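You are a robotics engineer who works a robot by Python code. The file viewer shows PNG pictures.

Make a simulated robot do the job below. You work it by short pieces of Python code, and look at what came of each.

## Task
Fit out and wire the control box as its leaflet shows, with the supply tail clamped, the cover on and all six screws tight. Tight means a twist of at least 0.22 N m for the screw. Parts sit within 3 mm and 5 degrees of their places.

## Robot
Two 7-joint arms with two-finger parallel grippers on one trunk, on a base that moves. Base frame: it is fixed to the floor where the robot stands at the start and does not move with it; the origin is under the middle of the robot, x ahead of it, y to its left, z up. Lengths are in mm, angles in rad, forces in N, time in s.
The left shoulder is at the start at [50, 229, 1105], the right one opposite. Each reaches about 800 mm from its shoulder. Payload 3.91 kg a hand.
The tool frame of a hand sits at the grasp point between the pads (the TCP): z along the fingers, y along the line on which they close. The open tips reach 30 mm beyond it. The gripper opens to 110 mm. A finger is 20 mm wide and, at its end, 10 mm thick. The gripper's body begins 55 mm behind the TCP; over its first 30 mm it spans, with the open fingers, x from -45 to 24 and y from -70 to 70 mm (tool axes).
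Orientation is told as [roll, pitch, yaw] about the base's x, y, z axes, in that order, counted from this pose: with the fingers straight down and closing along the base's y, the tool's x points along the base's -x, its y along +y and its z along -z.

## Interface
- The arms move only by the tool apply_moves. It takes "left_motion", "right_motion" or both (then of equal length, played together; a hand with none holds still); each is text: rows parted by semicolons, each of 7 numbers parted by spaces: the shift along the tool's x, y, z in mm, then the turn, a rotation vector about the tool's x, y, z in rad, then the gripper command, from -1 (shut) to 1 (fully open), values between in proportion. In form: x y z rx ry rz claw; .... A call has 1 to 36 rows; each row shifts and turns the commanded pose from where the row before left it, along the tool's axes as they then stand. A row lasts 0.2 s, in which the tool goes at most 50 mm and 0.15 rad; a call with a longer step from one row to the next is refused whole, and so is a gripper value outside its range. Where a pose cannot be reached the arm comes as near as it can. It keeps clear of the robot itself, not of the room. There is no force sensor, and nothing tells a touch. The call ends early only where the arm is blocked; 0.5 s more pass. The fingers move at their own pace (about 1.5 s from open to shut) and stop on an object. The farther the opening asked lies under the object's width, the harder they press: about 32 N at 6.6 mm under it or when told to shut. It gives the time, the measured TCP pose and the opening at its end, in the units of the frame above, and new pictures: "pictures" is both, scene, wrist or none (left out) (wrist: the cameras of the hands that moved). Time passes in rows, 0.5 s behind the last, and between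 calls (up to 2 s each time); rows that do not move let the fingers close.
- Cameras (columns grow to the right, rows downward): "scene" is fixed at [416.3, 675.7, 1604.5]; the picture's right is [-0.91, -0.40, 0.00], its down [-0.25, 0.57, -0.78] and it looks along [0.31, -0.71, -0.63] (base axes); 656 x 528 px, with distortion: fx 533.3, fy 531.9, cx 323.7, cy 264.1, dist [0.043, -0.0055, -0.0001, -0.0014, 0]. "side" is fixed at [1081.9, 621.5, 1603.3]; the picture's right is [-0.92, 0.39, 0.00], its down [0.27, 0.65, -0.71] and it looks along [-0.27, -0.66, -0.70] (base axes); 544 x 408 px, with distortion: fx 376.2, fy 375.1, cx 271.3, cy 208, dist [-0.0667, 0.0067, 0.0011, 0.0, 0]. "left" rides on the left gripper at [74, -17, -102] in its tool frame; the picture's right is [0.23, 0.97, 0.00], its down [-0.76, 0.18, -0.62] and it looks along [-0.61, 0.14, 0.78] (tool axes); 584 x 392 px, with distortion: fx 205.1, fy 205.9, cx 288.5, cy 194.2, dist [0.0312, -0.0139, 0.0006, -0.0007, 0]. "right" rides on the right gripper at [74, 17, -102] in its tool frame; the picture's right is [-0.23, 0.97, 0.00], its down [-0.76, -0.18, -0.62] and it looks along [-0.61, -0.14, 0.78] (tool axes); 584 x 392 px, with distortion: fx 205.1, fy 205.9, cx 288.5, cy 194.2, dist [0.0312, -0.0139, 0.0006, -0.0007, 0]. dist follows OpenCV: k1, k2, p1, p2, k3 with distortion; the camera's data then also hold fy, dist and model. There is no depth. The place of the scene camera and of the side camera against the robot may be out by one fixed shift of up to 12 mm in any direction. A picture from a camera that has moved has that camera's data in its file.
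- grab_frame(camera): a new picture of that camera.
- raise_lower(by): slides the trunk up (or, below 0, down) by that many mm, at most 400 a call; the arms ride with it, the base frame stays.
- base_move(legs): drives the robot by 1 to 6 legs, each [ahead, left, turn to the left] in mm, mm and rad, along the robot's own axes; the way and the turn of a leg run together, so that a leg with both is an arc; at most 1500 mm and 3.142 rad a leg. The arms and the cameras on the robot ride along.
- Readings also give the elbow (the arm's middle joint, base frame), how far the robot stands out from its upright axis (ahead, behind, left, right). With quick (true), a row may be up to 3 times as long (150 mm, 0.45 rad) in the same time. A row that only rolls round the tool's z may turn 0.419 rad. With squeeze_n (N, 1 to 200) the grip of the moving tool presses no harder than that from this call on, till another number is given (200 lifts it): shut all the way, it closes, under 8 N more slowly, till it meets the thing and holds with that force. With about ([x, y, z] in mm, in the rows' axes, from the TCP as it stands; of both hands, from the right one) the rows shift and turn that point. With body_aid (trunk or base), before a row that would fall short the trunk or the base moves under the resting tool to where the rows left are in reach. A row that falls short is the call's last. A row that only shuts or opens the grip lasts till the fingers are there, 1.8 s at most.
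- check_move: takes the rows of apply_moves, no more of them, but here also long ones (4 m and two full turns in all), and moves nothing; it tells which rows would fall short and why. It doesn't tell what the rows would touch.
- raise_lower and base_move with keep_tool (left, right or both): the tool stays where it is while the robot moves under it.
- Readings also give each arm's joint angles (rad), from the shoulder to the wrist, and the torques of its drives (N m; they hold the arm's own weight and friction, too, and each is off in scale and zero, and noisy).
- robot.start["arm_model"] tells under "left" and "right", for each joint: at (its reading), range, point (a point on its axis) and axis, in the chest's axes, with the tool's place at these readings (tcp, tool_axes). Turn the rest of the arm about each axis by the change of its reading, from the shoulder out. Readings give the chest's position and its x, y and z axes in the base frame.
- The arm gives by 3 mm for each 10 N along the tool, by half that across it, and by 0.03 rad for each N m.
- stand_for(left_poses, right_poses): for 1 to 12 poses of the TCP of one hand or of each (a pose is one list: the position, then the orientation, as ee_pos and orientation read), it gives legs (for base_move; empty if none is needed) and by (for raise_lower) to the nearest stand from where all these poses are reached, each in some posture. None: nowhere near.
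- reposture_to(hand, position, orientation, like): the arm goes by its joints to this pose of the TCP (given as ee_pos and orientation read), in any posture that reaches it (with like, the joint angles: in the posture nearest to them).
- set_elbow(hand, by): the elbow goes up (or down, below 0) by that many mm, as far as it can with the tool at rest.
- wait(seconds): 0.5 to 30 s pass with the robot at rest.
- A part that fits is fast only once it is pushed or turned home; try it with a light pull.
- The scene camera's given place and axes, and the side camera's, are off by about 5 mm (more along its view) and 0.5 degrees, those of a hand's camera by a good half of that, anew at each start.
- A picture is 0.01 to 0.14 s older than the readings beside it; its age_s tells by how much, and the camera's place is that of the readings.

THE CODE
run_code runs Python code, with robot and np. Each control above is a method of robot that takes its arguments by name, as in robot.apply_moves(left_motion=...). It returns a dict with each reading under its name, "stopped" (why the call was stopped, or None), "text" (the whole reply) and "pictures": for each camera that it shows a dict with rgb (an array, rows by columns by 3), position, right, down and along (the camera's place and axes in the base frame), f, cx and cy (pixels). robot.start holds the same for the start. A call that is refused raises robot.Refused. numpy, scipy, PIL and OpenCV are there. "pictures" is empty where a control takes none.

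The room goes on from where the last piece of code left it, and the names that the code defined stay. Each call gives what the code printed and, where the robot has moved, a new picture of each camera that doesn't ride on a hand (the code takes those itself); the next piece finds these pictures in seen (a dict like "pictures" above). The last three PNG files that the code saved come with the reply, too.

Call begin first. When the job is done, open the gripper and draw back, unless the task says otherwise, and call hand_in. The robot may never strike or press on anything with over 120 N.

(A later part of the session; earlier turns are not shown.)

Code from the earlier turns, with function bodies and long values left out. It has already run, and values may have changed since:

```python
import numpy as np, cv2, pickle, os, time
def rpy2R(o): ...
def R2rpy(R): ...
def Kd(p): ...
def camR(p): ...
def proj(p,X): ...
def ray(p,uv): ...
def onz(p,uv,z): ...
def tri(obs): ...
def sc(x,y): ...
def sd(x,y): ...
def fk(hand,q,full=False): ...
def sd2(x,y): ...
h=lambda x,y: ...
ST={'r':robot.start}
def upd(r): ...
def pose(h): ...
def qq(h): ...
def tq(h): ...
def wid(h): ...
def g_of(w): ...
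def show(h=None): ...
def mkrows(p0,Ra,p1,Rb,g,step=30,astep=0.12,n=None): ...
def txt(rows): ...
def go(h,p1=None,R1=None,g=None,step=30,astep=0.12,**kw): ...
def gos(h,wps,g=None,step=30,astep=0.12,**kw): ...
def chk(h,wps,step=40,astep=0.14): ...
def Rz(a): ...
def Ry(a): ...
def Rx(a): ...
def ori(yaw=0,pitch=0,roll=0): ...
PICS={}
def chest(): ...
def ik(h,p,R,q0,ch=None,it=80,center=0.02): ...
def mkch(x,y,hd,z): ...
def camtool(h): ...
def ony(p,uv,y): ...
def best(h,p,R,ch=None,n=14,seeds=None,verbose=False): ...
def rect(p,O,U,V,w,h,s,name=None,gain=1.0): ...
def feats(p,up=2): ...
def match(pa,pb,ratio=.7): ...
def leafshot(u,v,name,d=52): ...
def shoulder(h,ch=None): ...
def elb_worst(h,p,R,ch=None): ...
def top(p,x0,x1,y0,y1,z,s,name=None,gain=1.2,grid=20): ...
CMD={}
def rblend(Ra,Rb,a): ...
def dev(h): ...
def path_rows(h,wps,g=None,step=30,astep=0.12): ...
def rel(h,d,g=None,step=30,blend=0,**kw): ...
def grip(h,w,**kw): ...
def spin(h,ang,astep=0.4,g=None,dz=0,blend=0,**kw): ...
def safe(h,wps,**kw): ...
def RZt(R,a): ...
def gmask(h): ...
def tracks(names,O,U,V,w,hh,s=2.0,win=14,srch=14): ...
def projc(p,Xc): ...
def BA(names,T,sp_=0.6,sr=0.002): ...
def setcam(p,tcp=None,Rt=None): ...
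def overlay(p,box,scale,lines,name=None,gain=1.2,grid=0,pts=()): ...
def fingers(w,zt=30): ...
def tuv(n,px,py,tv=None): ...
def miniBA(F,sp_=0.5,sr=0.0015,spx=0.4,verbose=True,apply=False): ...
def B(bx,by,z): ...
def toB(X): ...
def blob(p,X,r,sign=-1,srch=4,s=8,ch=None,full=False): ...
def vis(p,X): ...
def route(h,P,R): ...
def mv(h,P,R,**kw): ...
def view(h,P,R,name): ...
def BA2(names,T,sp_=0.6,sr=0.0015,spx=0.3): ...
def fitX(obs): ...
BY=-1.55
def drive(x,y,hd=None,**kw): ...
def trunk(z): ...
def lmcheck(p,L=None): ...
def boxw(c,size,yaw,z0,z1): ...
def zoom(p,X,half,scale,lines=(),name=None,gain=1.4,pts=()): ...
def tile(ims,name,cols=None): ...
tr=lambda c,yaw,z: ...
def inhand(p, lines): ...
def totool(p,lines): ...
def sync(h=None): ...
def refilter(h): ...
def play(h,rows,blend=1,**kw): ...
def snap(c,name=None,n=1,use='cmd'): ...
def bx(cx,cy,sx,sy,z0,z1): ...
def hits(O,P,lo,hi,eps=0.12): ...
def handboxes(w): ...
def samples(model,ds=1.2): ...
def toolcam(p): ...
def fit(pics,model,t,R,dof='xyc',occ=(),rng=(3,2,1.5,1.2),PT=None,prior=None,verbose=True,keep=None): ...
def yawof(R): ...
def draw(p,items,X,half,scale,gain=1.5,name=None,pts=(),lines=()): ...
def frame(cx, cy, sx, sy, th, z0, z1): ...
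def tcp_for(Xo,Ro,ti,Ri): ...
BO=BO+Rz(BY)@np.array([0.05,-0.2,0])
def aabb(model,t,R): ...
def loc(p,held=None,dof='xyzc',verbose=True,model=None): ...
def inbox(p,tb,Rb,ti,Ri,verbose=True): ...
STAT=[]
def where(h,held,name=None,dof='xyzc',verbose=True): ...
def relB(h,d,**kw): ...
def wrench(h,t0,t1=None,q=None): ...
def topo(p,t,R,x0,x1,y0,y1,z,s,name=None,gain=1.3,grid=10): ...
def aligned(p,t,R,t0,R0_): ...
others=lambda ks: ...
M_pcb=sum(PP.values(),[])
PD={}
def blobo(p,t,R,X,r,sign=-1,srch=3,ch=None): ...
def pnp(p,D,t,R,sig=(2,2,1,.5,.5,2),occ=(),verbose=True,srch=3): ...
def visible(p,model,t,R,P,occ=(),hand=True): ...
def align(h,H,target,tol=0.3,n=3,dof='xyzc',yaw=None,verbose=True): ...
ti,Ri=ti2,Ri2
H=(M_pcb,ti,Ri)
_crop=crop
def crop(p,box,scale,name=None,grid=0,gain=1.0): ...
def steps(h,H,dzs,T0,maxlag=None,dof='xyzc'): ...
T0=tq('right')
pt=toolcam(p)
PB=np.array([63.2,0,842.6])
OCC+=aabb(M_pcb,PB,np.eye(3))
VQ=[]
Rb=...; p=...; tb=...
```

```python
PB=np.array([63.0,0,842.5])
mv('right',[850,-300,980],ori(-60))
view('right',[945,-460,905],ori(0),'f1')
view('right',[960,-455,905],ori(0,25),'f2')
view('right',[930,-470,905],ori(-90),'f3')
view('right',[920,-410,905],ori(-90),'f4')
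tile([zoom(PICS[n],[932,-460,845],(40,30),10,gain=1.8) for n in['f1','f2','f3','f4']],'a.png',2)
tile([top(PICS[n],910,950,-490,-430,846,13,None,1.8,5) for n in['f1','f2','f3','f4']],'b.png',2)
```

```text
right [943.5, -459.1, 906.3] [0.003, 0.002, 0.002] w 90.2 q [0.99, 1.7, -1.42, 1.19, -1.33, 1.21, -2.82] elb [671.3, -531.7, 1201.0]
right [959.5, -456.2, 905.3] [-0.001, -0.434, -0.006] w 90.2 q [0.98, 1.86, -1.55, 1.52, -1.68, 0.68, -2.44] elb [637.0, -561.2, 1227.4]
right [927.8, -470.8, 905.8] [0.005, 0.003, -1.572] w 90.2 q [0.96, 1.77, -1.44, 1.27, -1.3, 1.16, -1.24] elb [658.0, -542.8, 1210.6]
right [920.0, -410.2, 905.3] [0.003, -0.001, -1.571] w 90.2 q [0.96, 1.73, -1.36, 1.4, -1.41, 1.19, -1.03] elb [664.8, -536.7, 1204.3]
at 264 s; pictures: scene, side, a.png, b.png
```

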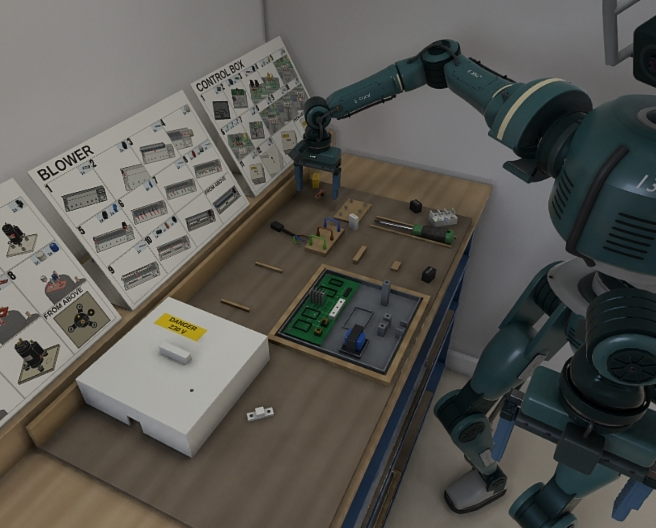

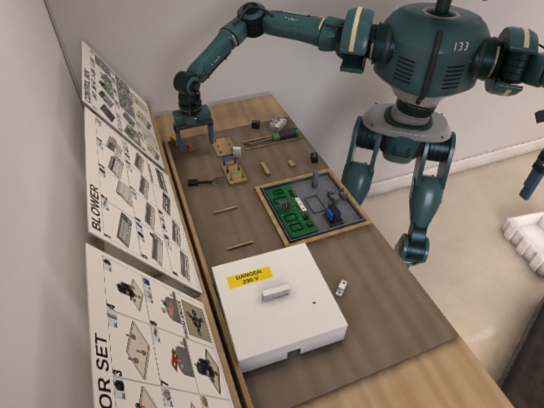

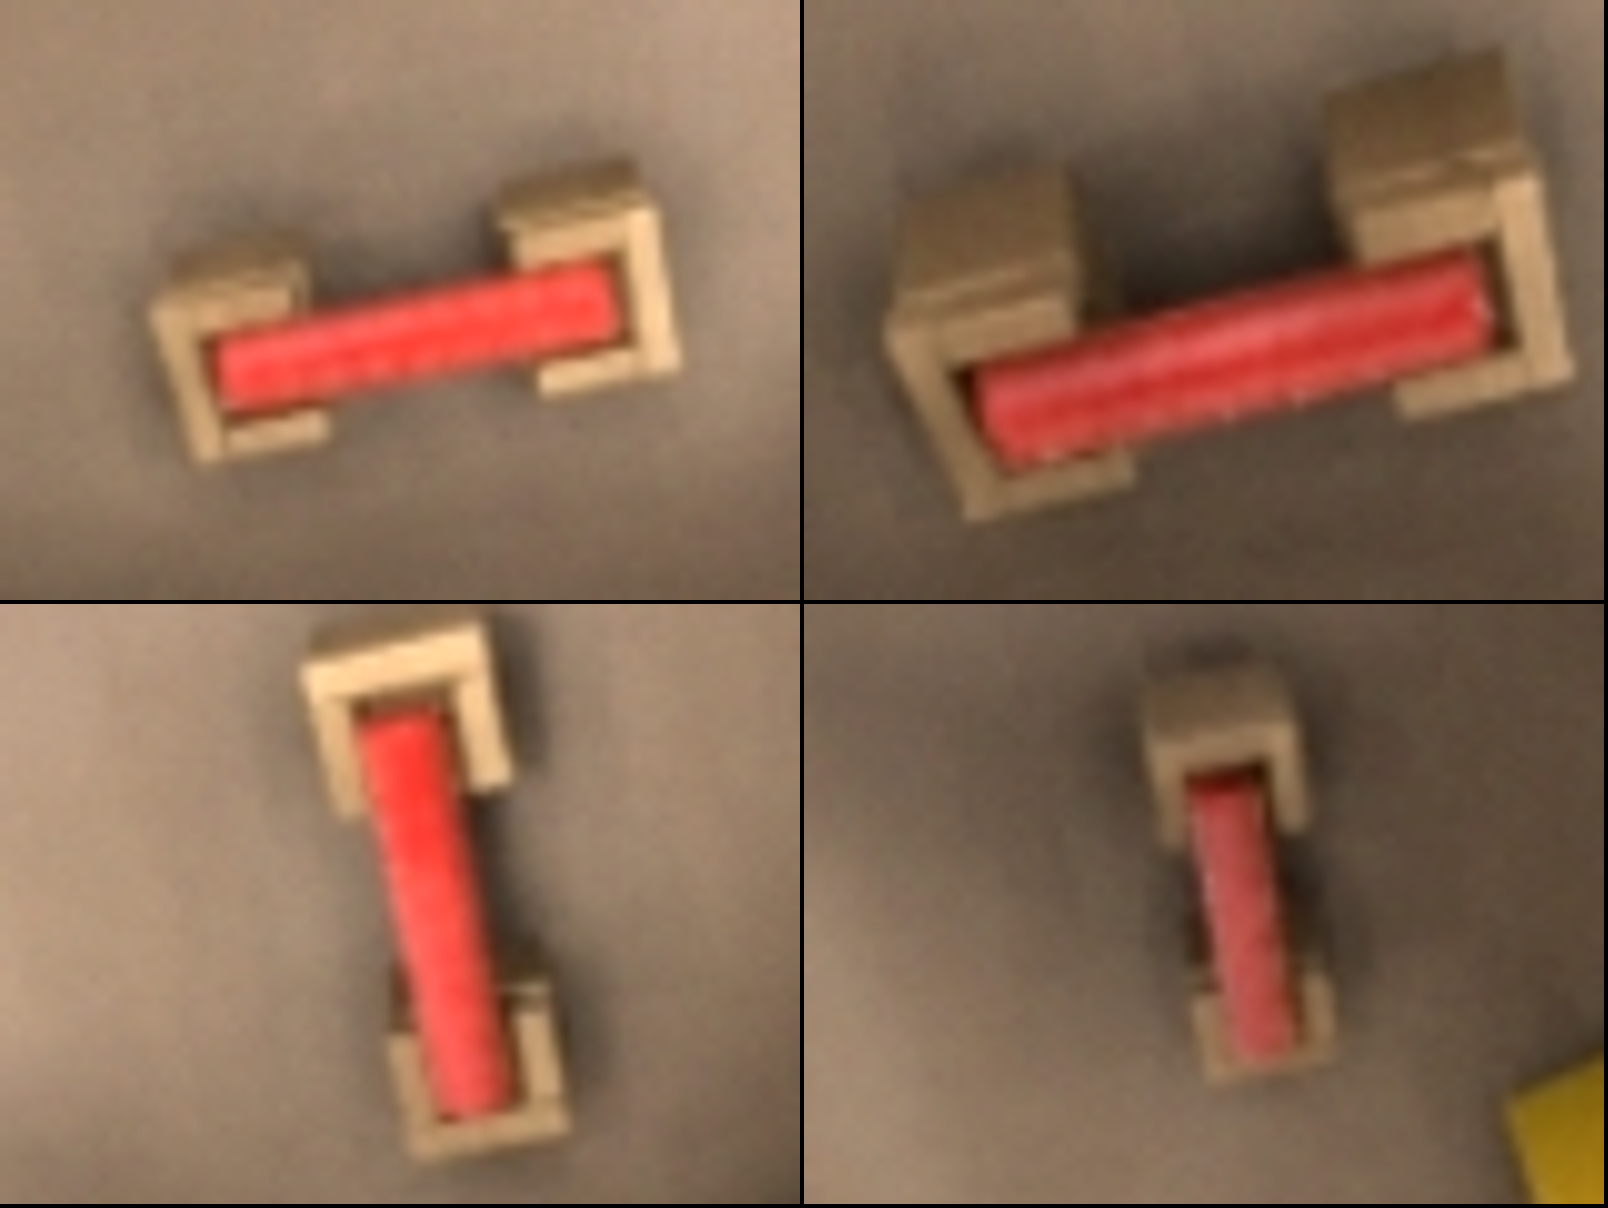

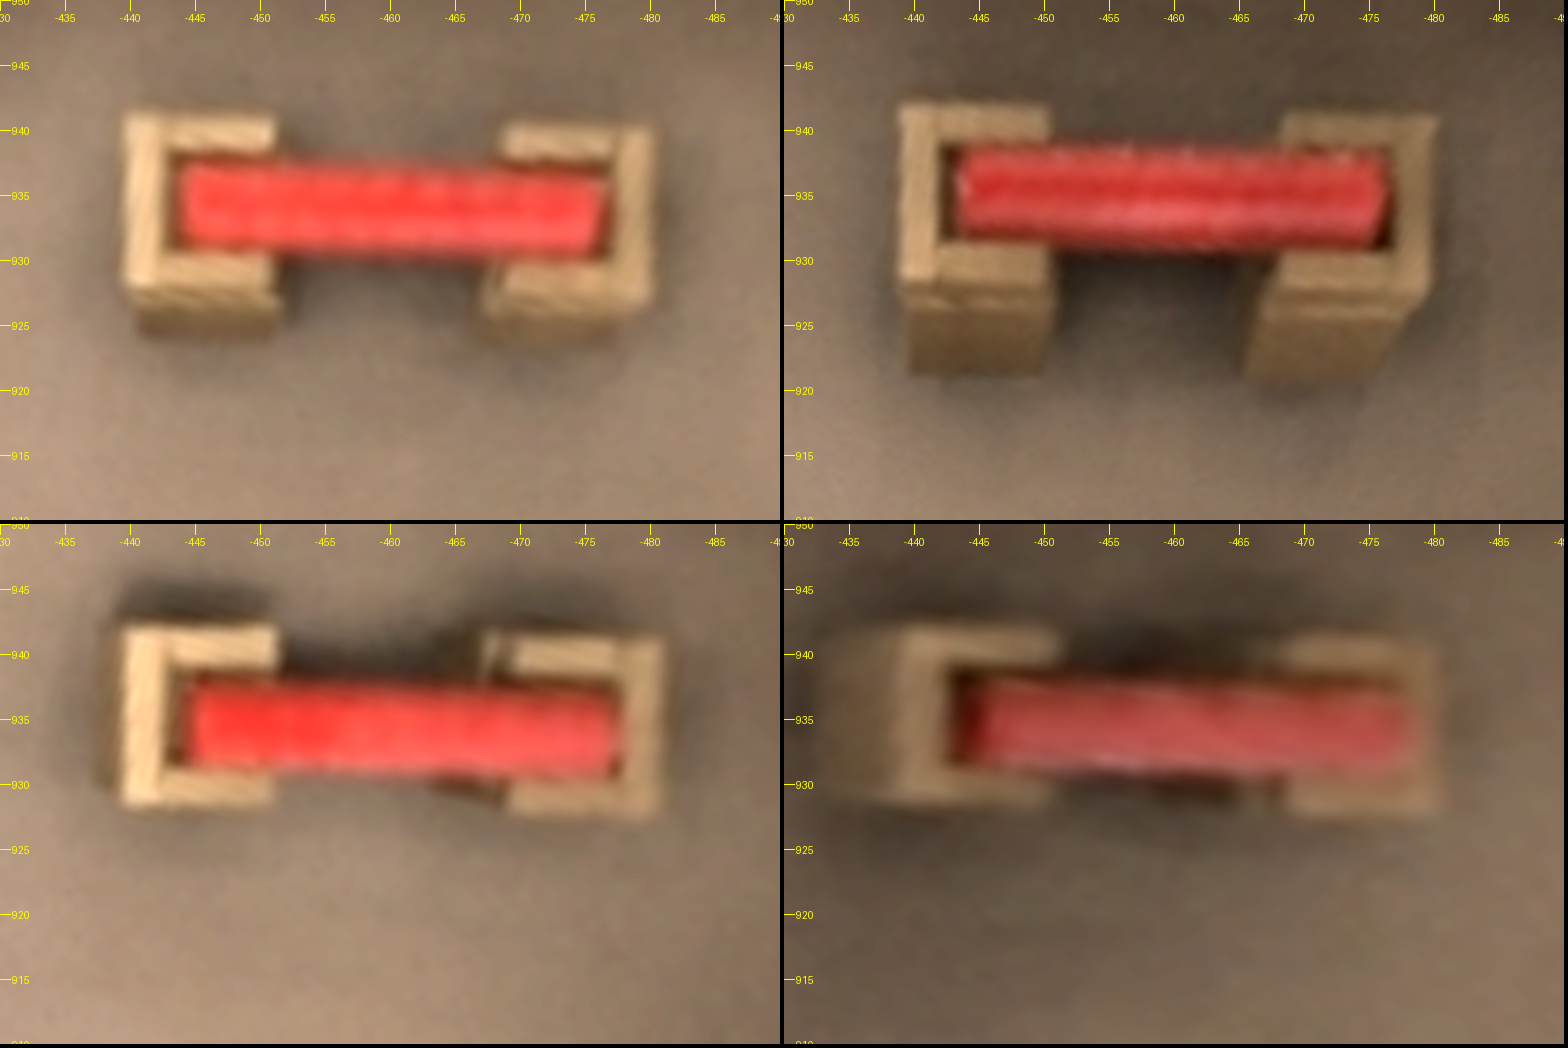

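```python
grip('right',0)
M_rest=[bx(0,s*14.65,14,11.3,0,13.3) for s in(1,-1)]
tR,RR=fit([PICS[n] for n in['f1','f2','f3','f4']],M_rest,[934.4,-460,832.5],Rz(BY),'xyzc',occ=[bx(0,0,6.5,32,9,16.5)]); print(yawof(RR))
mv('right',[900,-465,885],ori(0)); go('right',[900,-465,868],step=5); T0=tq('right')
for i in range(6):
    rel('right',[0,0,-1.5],step=2); p=snap('right'); t,R=fit(p,M_rest,tR,RR,'xyz',occ=[bx(0,0,6.5,32,9,16.5)],verbose=False)
    F,M=wrench('right',T0); print(CMD['right'][0][2].round(2),pose('right')[0][2],'true?',(p['tcp']-(t-tR)).round(2),F.round(1))
    if F[2]<-7: break
rel('right',[0,0,40],step=10,blend=1)
```

```text
fit t [ 934.81 -460.03  832.47] n 286 / 633 res 0.34
-1.390772309696813
866.48 866.1 true? [ 898.97 -465.03  867.44] [0.7 0.8 0.1]
864.98 865.5 true? [ 898.69 -464.73  865.74] [ 1.8 -0.3 -1.4]
863.48 865.1 true? [ 898.96 -464.71  863.78] [ 1.7 -0.  -0.7]
861.98 860.9 true? [ 899.22 -464.8   861.69] [ 1.4 -0.3 -1.8]
860.48 860.9 true? [ 899.84 -464.75  860.8 ] [ 4.2  1.  -4.2]
858.98 860.9 true? [ 900.27 -464.72  860.22] [ 0.1 -0.5 -8.1]
at 273 s; pictures: scene, side
```

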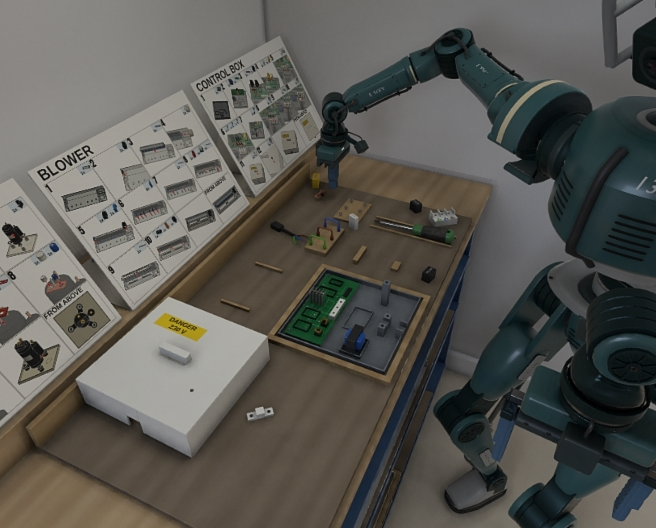

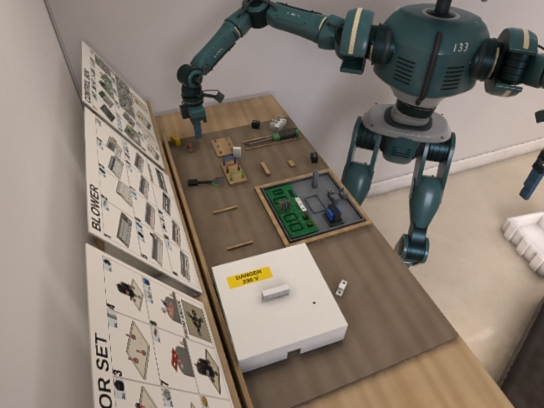

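```python
ZT=29.0
grip('right',17)
Rf=ori(-91.5,-22); FC=np.array([tR[0],tR[1],845.5])
corner=np.array([FC[0],FC[1],842.3])+Rz(BY)@np.array([0,-3.6,0])
Pf=corner-Rf@np.array([-10,0,ZT]); print(Pf)
mv('right',Pf+[0,0,45],Rf); show('right'); go('right',Pf+[0,0,14],Rf,step=8)
def seen_off(p,M,t0,R0_,dof='xy',occ=()):
    t,R=fit(p,M,t0,R0_,dof,occ=occ,verbose=False); return t-t0,t,R
O_f=[bx(0,0,6.5,32,9,16.5)]
p=snap('right','f5'); 
for dof in('xy','xyz'): print(seen_off(p,M_rest,tR,RR,dof,O_f)[0].round(2))
d,t,R=seen_off(p,M_rest,tR,RR,'xy',O_f)
draw(p,[(M_rest,t,R)],FC,(50,45),10,1.8,'a.png',lines=[L@p['Rt'].T+p['tcp'] for L in fingers(17,ZT)]);
```

```text
[ 934.66694212 -465.22251352  872.93439772]
right [932.7, -466.1, 917.7] [0.004, 0.385, -1.595] w 17.0 q [0.99, 1.79, -1.56, 1.1, -0.76, 1.12, -1.62] elb [653.0, -548.2, 1211.2]
[0.25 0.62 0.  ]
[-0.06  0.61 -2.24]
at 278 s; pictures: scene, side, a.png
```

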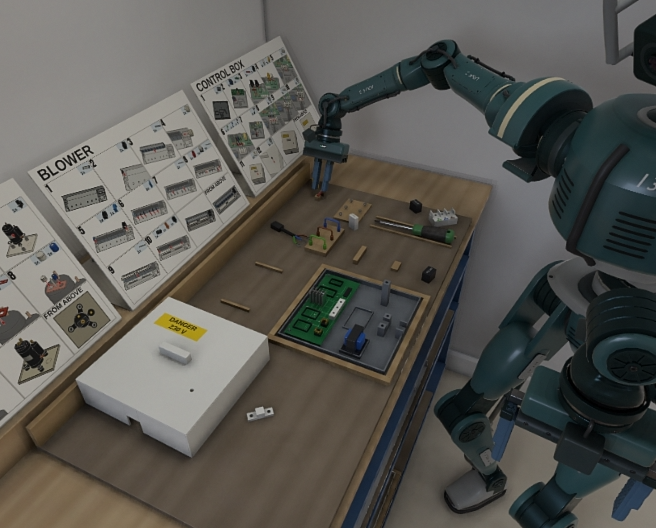

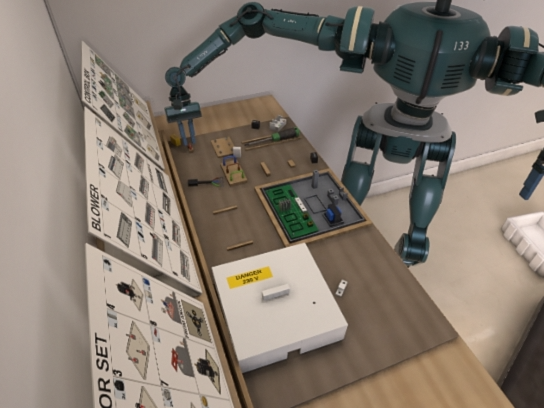

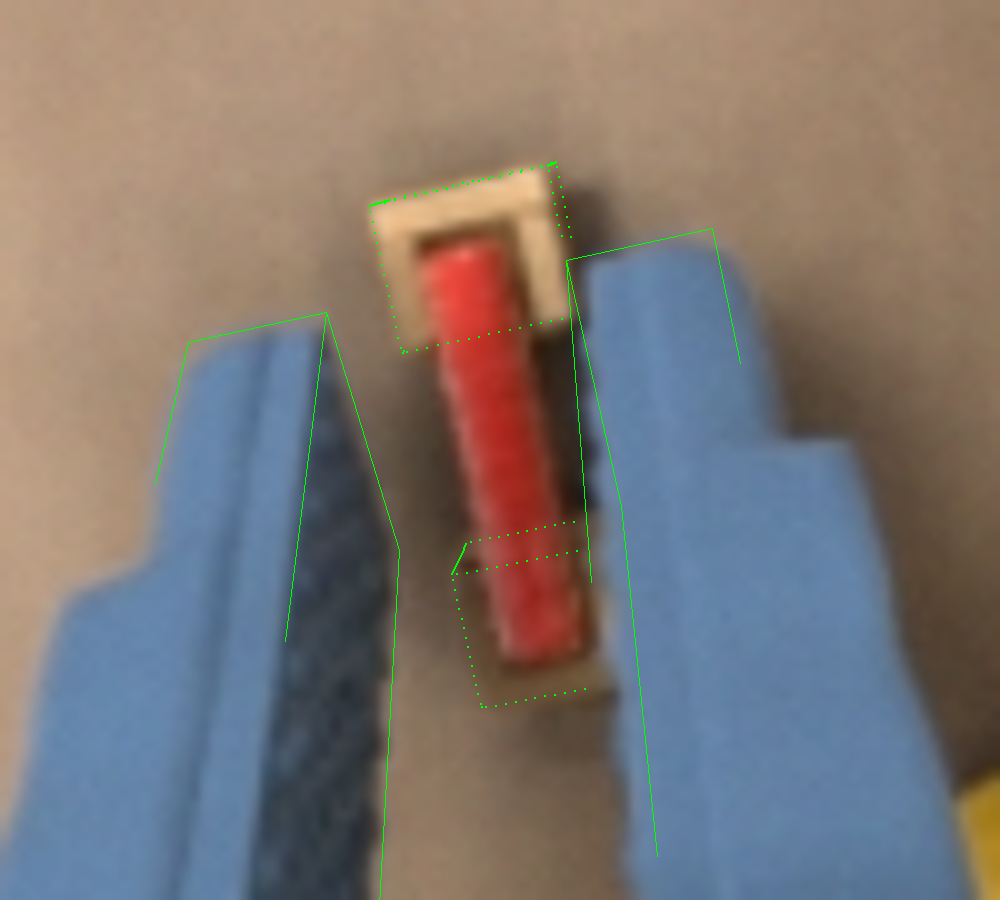

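```python
rel('right',[0.2,0.6,-14],step=4); p=snap('right','f6'); d,t,R=seen_off(p,M_rest,tR,RR,'xy',O_f); print(d,p['tcp']-d-Pf,p['meas'][0]-Pf)
e=Pf-(p['tcp']-d)
if np.abs(e[:2]).max()>0.5: rel('right',[e[0],e[1],0])
grip('right',0); print(wid('right')); p7=snap('right','f7')
rel('right',[0,0,12],step=3); p8=snap('right','f8'); print(wid('right'))
rel('right',[0,0,40],step=10,blend=1); p9=snap('right','f9'); print(wid('right'))
c=np.array([0,0,28.])
tile([zoom(toolcam(q),c,(40,40),6,gain=1.8) for q in(p,p7,p8,p9)],'a.png',2)
```

```text
[ 0.91642125 -0.031686    0.        ] [-1.08324353  0.34924193 -0.07799812] [-1.36694212 -0.67748648 -0.33439772]
5.3
5.3
5.3
at 283 s; pictures: scene, side, a.png
```

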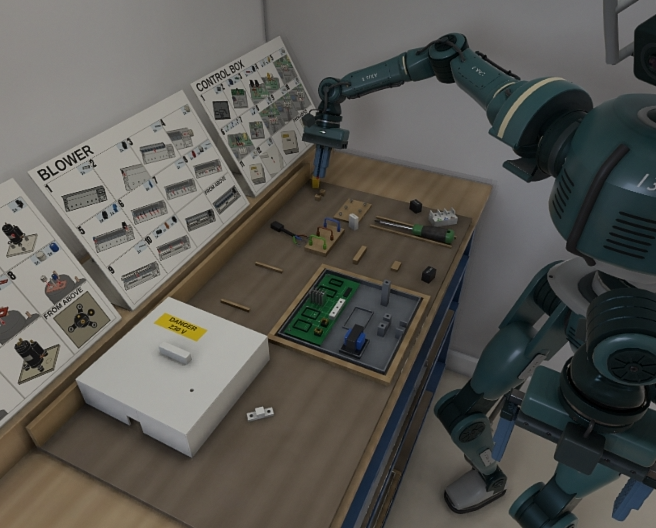

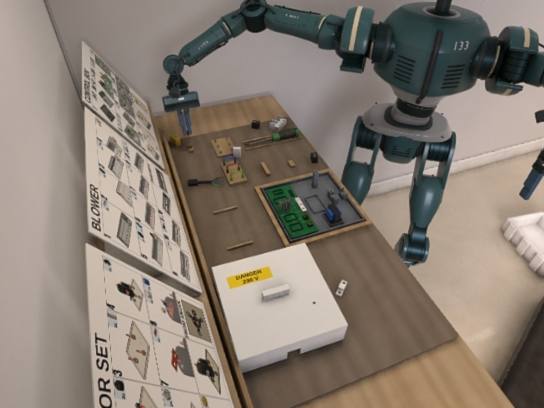

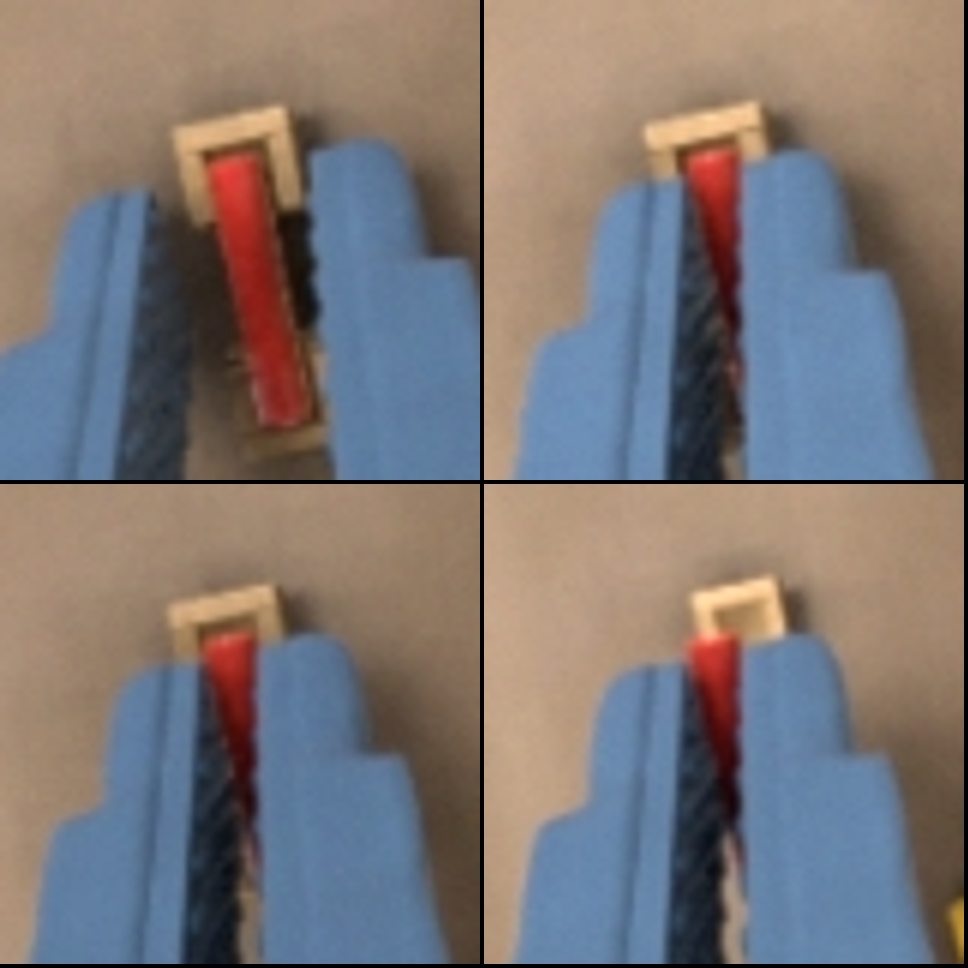

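```python
ti=Rf.T@(FC-Pf); Ri=Rf.T@Rz(BY); print(ti)
pt=toolcam(p9)
a=topo(pt,ti,Ri,-12,12,-22,26,0,20,gain=1.8,grid=2)
M_fu=[bx(0,0,6.3,32,-3.15,3.15)]
P,R=tcp_for(B(PB[0]-23.8,62.1,PB[2]+15+25),Rz(BY),ti,Ri); print(P)
mv('right',[850,-250,985],Rf); mv('right',P+[0,0,40],R); go('right',P,R,step=10); show('right')
def locp(p,held=None,verbose=True,sig=(2,2,1,.15,.15,.7)):
    """box pose from the marks on the fitted board"""
    occ=list(M_pcb)+[(lo-PB,hi-PB) for lo,hi in OCC2]
    if held is not None:
        m,ti,Ri=held; occ+=aabb(m,toB(p['tcp']+p['Rt']@ti)-PB,Rz(BY).T@p['Rt']@Ri)
    t,R=pnp(p,PD2,B(*PB),Rz(BY),sig=sig,occ=occ,verbose=verbose); return t-R@PB,R
OCC2=list(OCC[:3])
PD2={k:v for k,v in PD.items() if k[0]!='c'}
# more solder dots, read from the aligned views
for i,(x,y) in enumerate([(-23.8,66.5),(-13.8,57),(-1.8,58),(-20.9,18.3),(13,47.8),(19.2,-23.6),(31.3,-27.8),(25,-49)]):
    X=np.array([x,y,2.1]); o=[blobo(q,B(*PB),Rz(BY),X,1.6,1,2,[1,0,1]) for q in VQ if visible(q,[],B(*PB),Rz(BY),X[None]+[0,0,.3],M_pcb)[0]]
    o=[v[1] for v in o if v is not None and v[2]>3]; print(i,np.round(o,1).tolist())
    if len(o)>=2: PD2['e%d'%i]=(np.mean(o,0),1.6,1,[1,0,1])
H=(M_fu,ti,Ri)
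p=snap('right','f10'); tb,Rb=locp(p,H); inbox(p,tb,Rb,ti,Ri); tb2,Rb2=loc(p,H); inbox(p,tb2,Rb2,ti,Ri)
tile([a,draw(p,[(M_pcb,tb+Rb@PB,Rb)],B(40,62,857),(70,45),7,1.6)],'a.png',1)
```

```text
[-5.4633983   0.00314159 27.38159489]
[720.62094564   2.52577568 909.93439772]
right [720.8, 2.0, 909.1] [0.005, 0.385, -1.592] w 5.3 q [0.96, 1.02, -1.13, 1.9, -1.96, 1.2, 0.15] elb [734.6, -369.5, 1087.6]
0 [[-24.4, 66.3, 2.1], [-24.2, 66.3, 2.1], [-24.3, 66.5, 2.1]]
1 [[-14.1, 56.2, 2.1], [-14.0, 56.3, 2.1], [-13.9, 56.6, 2.1]]
2 [[-1.9, 57.4, 2.1], [-1.7, 57.5, 2.1]]
3 [[-20.7, 17.6, 2.1], [-20.8, 17.7, 2.1], [-20.8, 17.7, 2.1]]
4 [[12.5, 47.6, 2.1], [12.7, 47.6, 2.1], [12.6, 47.6, 2.1]]
5 [[19.4, -24.2, 2.1], [19.5, -24.2, 2.1]]
6 [[31.6, -28.2, 2.1], [31.5, -28.0, 2.1]]
7 [[25.4, -49.3, 2.1], [25.4, -49.6, 2.1], [25.3, -49.2, 2.1]]
pnp 3 marks, shift [ 0.53 -1.07  0.33 -0.   -0.    0.05] max res 0.09 []
part in box [ 38.79  63.07 881.98] rot [ 0.02 -0.07  0.  ]
box seen off by [ 0.59 -0.15  1.76] turn [ 0.    0.   -0.19]
part in box [ 38.47  62.25 880.55] rot [ 0.02 -0.07  0.23]
at 289 s; pictures: scene, side, a.png
```

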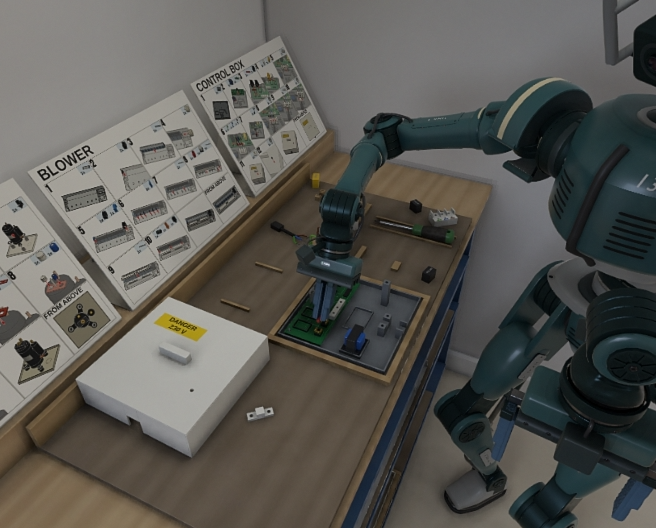

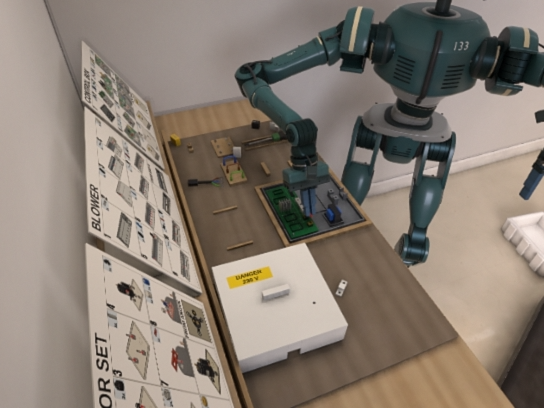

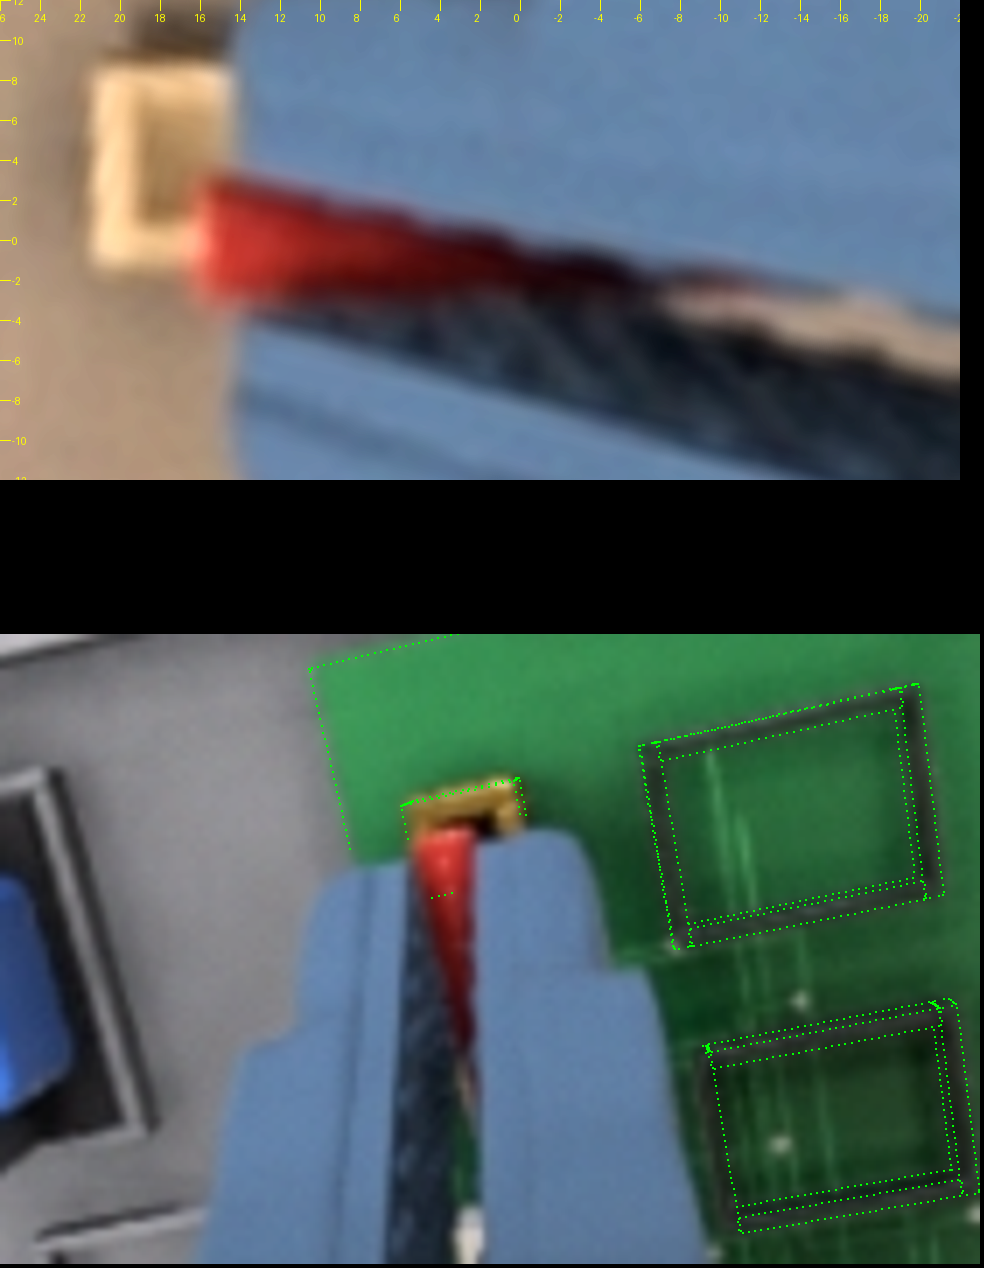

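```python
def where(h,held,name=None,dof='xyzc',verbose=True):
    p=snap(h,name)
    tb,Rb=LOC(p,held) if dof=='xyzc' else loc(p,held,dof,False)
    X,R=inbox(p,tb,Rb,held[1],held[2],False)
    true=BO+Rz(BY)@Rb.T@(p['tcp']-tb); STAT.append((true,p['meas'][0],p['cmd'][0]))
    if verbose: print('part',X.round(2),'yaw %.2f'%yawof(R),'| true-cmd',(true-p['cmd'][0]).round(2),'true-meas',(true-p['meas'][0]).round(2),'w',wid(h))
    p['box']=(tb,Rb); p['true']=true
    return p,X,R
LOC=lambda p,held: locp(p,held,False)
rel('right',[0.3,-0.8,-18],step=5)
p,X,Rr=align('right',H,[PB[0]-23.7,62.2,863.5],n=2)
tb,Rb=p['box']
tile([topo(p,tb+Rb@PB,Rb,-36,-12,60,92,15,22,gain=1.8,grid=2),topo(p,tb+Rb@PB,Rb,-36,-12,60,92,X[2]-PB[2],22,gain=1.8,grid=2)],'a.png')
```

```text
part [ 39.5   61.96 863.68] yaw -0.23 | true-cmd [-0.06  0.67 -0.79] true-meas [-0.34  1.27 -0.39] w 5.3
at 290 s; pictures: scene, side, a.png
```

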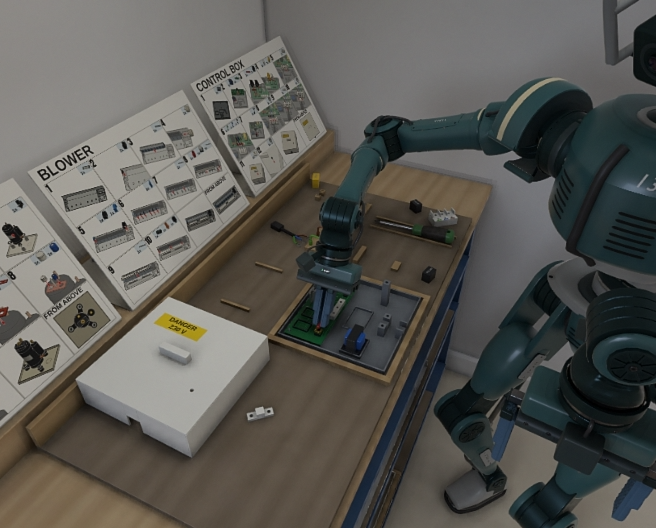

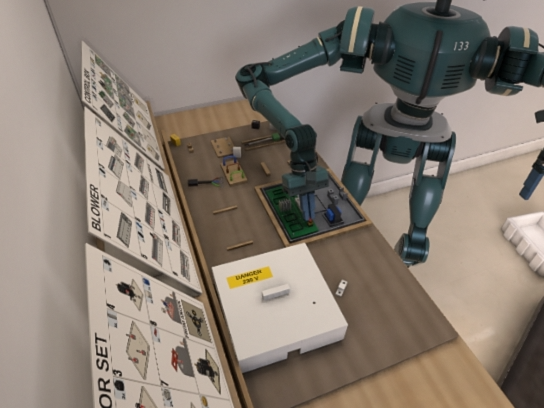

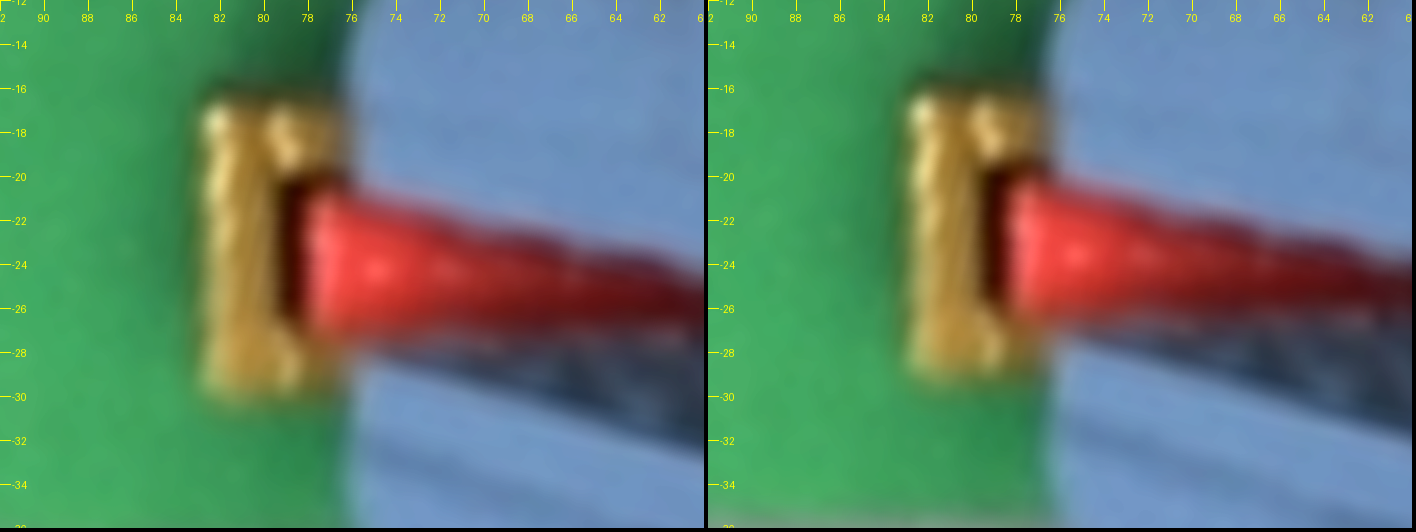

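```python
relB('right',[0,0.8,-1.5]); T0=tq('right')
ims=[]
for dz in(0,-2,-2,-1.5,-1.5):
    p,X,Rr=steps('right',H,[dz],T0); tb,Rb=p['box']; ims.append(topo(p,tb+Rb@PB,Rb,-36,-12,66,88,15,16,gain=1.8,grid=2))
    if (p['true']-p['cmd'][0])[2]>1.5: break
tile(ims,'a.png')
```

```text
dz 0 part [ 38.97  62.63 862.76] yaw -0.03 lag [-0.58  0.55 -0.2 ] F [ 0.3 -0.5  0.4] M [0.1  0.14 0.14] w 5.3 measz -0.8
dz -2 part [ 39.11  62.67 860.79] yaw -0.15 lag [-0.45  0.58 -0.18] F [-0.1  0.1 -1.5] M [ 0.19 -0.01  0.06] w 5.3 measz -0.6
dz -2 part [ 39.12  62.63 859.29] yaw -0.14 lag [-0.44  0.55  0.33] F [-0.7 -0.  -1.8] M [ 0.25 -0.09 -0.01] w 5.3 measz 1.7
dz -1.5 part [ 39.22  62.51 857.88] yaw -0.14 lag [-0.34  0.41  0.42] F [-0.4 -0.8 -4.4] M [ 0.44 -0.04  0.11] w 5.3 measz 1.7
dz -1.5 part [ 39.33  62.42 856.38] yaw -0.15 lag [-0.24  0.31  0.42] F [-0.8 -0.7 -7.1] M [ 0.52 -0.14  0.11] w 5.3 measz 1.3
at 293 s; pictures: scene, side, a.png
```

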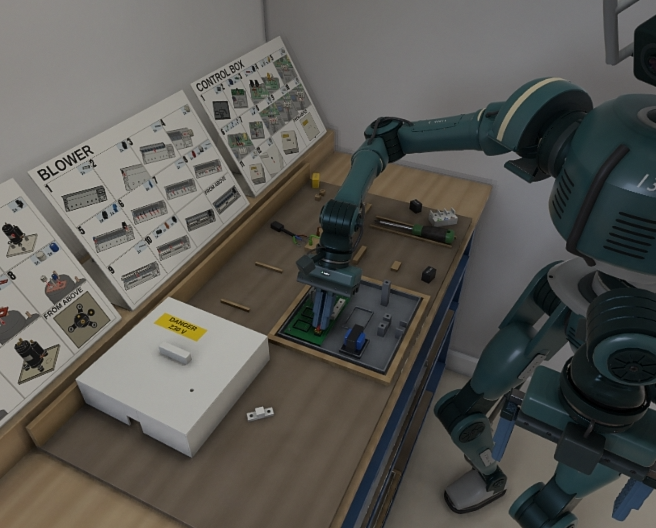

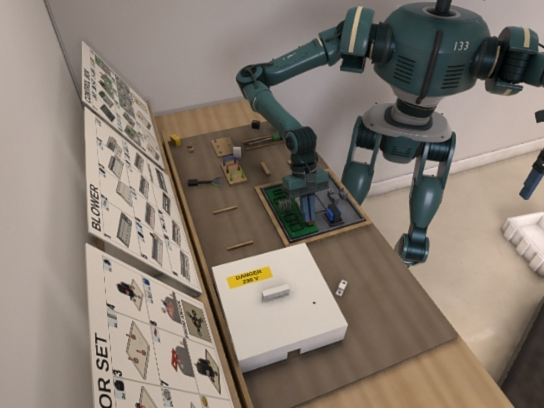

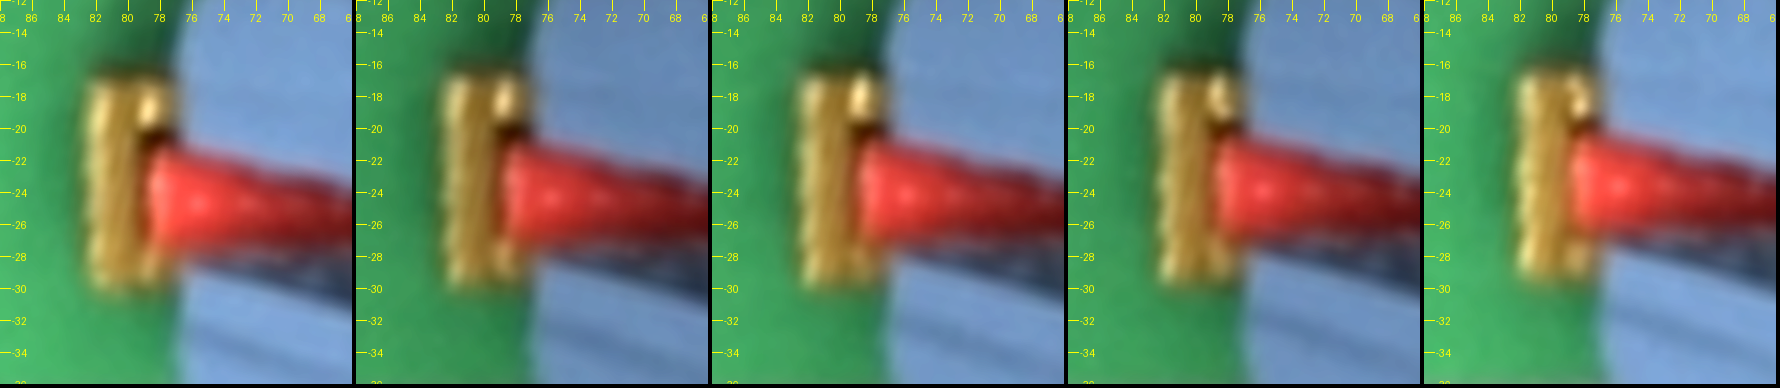

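```python
ims=[]
for dz in(-1.5,-1.5,5,1.5,1.5):
    p,X,Rr=steps('right',H,[dz],T0); print(p['meas'][0]); ims.append(crop(p,(200,110,380,200),4,gain=1.6))
tile(ims[1:],'a.png',2)
```

```text
dz -1.5 part [ 39.1   62.95 857.4 ] yaw -0.06 lag [-0.51  0.76  2.91] F [-0.8 -5.  -8. ] M [ 1.04 -0.13  0.12] w 5.3 measz 2.9
[719.9   2.9 884.8]
dz -1.5 part [ 39.15  63.1  856.94] yaw -0.22 lag [-0.55  0.88  3.95] F [ -1.1   0.5 -12.2] M [ 0.61 -0.33 -0.01] w 5.3 measz 3.9
[719.9   3.  884.3]
dz 5 part [ 39.04  63.46 857.43] yaw -0.17 lag [-0.5   1.37 -0.54] F [-0.4 -2.9  0.3] M [0.2  0.28 0.23] w 5.2 measz -1.5
[720.4   2.8 883.9]
dz 1.5 part [ 39.06  63.11 856.45] yaw -0.15 lag [-0.61  0.98 -3.03] F [ 0.4 -1.7  3.7] M [-0.1   0.34  0.27] w 5.2 measz -3.0
[720.4   2.9 883.9]
dz 1.5 part [ 38.87  63.4  857.43] yaw -0.13 lag [-0.71  1.38 -3.52] F [ 1.  -2.4  7.3] M [0.24 0.2  0.18] w 5.2 measz -3.3
[719.5   1.7 885.1]
at 295 s; pictures: scene, side, a.png
```

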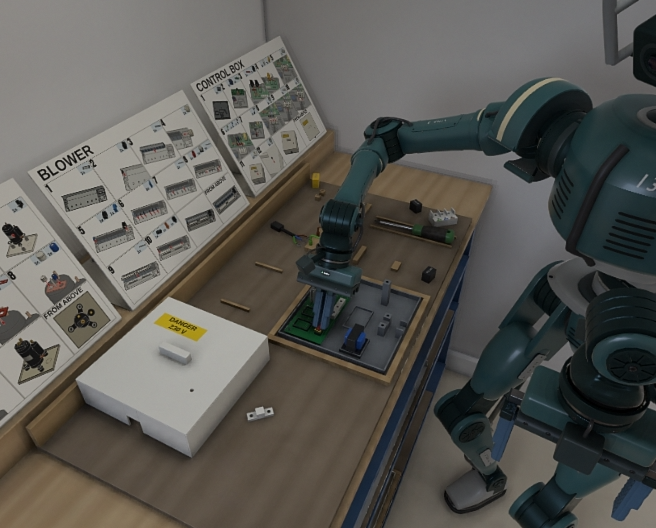

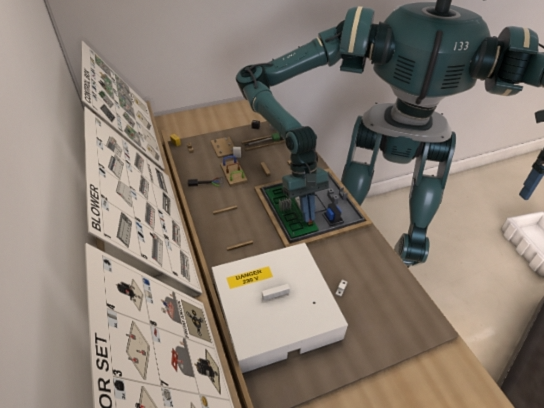

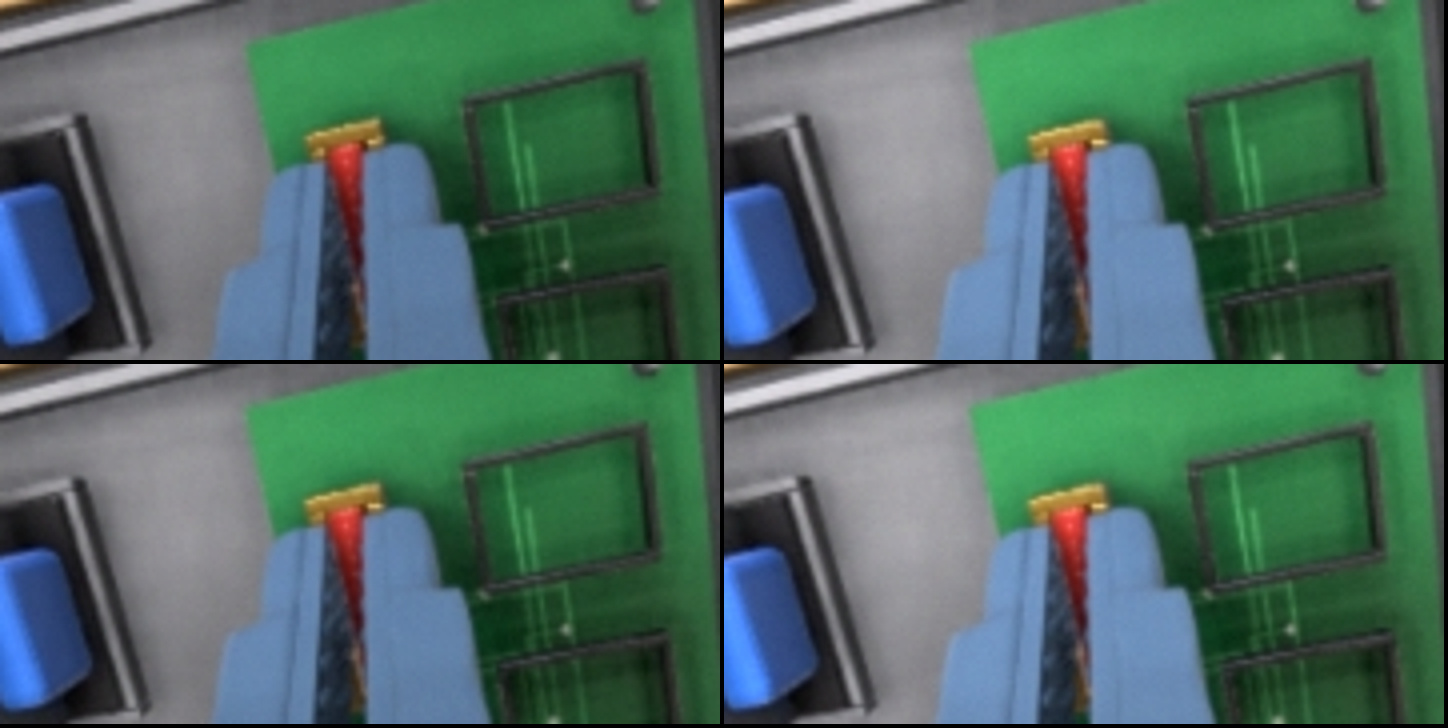

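```python
rel('right',[0,0,-3]); grip('right',14); rel('right',[0,0,45],step=12,blend=1); grip('right',70)
p=view('right',B(70,62,935),ori(BY),'f11')
tb,Rb=locp(p); a=topo(p,tb+Rb@PB,Rb,-40,-8,35,90,15,14,grid=5)
mv('right',[720,-150,1030],ori(-20))
def rob(x,y,z):
    c,C=chest(); v=c+C@np.array([x,y,0]); v[2]=z; return v
hd=lambda: np.degrees(ST['r']['robot x, y, heading'][2])
mv('left',rob(420,300,1110),ori(hd()+20)); show()
drive(222,-70,14); show(); a.save('a.png')
```

```text
right [751.0, 6.1, 933.2] [0.002, 0.001, -0.025] w 69.6 q [1.24, 0.83, -1.3, 1.6, -1.79, 1.6, -1.5] elb [745.2, -295.6, 1117.7]
pnp 12 marks, shift [ 0.92 -0.71  1.19 -0.03  0.02  0.09] max res 0.24 []
left [270.7, 299.8, 1109.3] [0.002, -0.001, 1.233] w 110.0 q [1.74, 1.09, -1.41, 1.87, -1.4, 1.84, -1.98] elb [-14.4, 261.2, 1214.3]
right [720.3, -150.7, 1029.5] [0.005, -0.004, -0.346] w 69.6 q [1.28, 1.35, -1.13, 2.14, -1.55, 1.73, -1.13] elb [725.0, -448.2, 1171.3]
t 304.3 base [233.7, -219.2, 0.883] chest [234.8, -216.2, 1187.0] out [469.0, 295.0, 561.0, 594.0]
left [553.0, 327.9, 1108.2] [0.003, 0.002, 0.609] w 110.0 q [1.74, 1.09, -1.41, 1.87, -1.4, 1.84, -1.98] elb [299.0, 462.9, 1215.9]
right [652.9, -301.9, 1029.7] [0.006, -0.005, -0.973] w 69.6 q [1.28, 1.35, -1.13, 2.14, -1.54, 1.73, -1.13] elb [486.5, -547.2, 1170.7]
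t 307.6 base [220.5, -69.1, 0.252] chest [222.3, -69.6, 1185.9] out [469.0, 295.0, 561.0, 593.0]
at 308 s; pictures: scene, side, a.png
```

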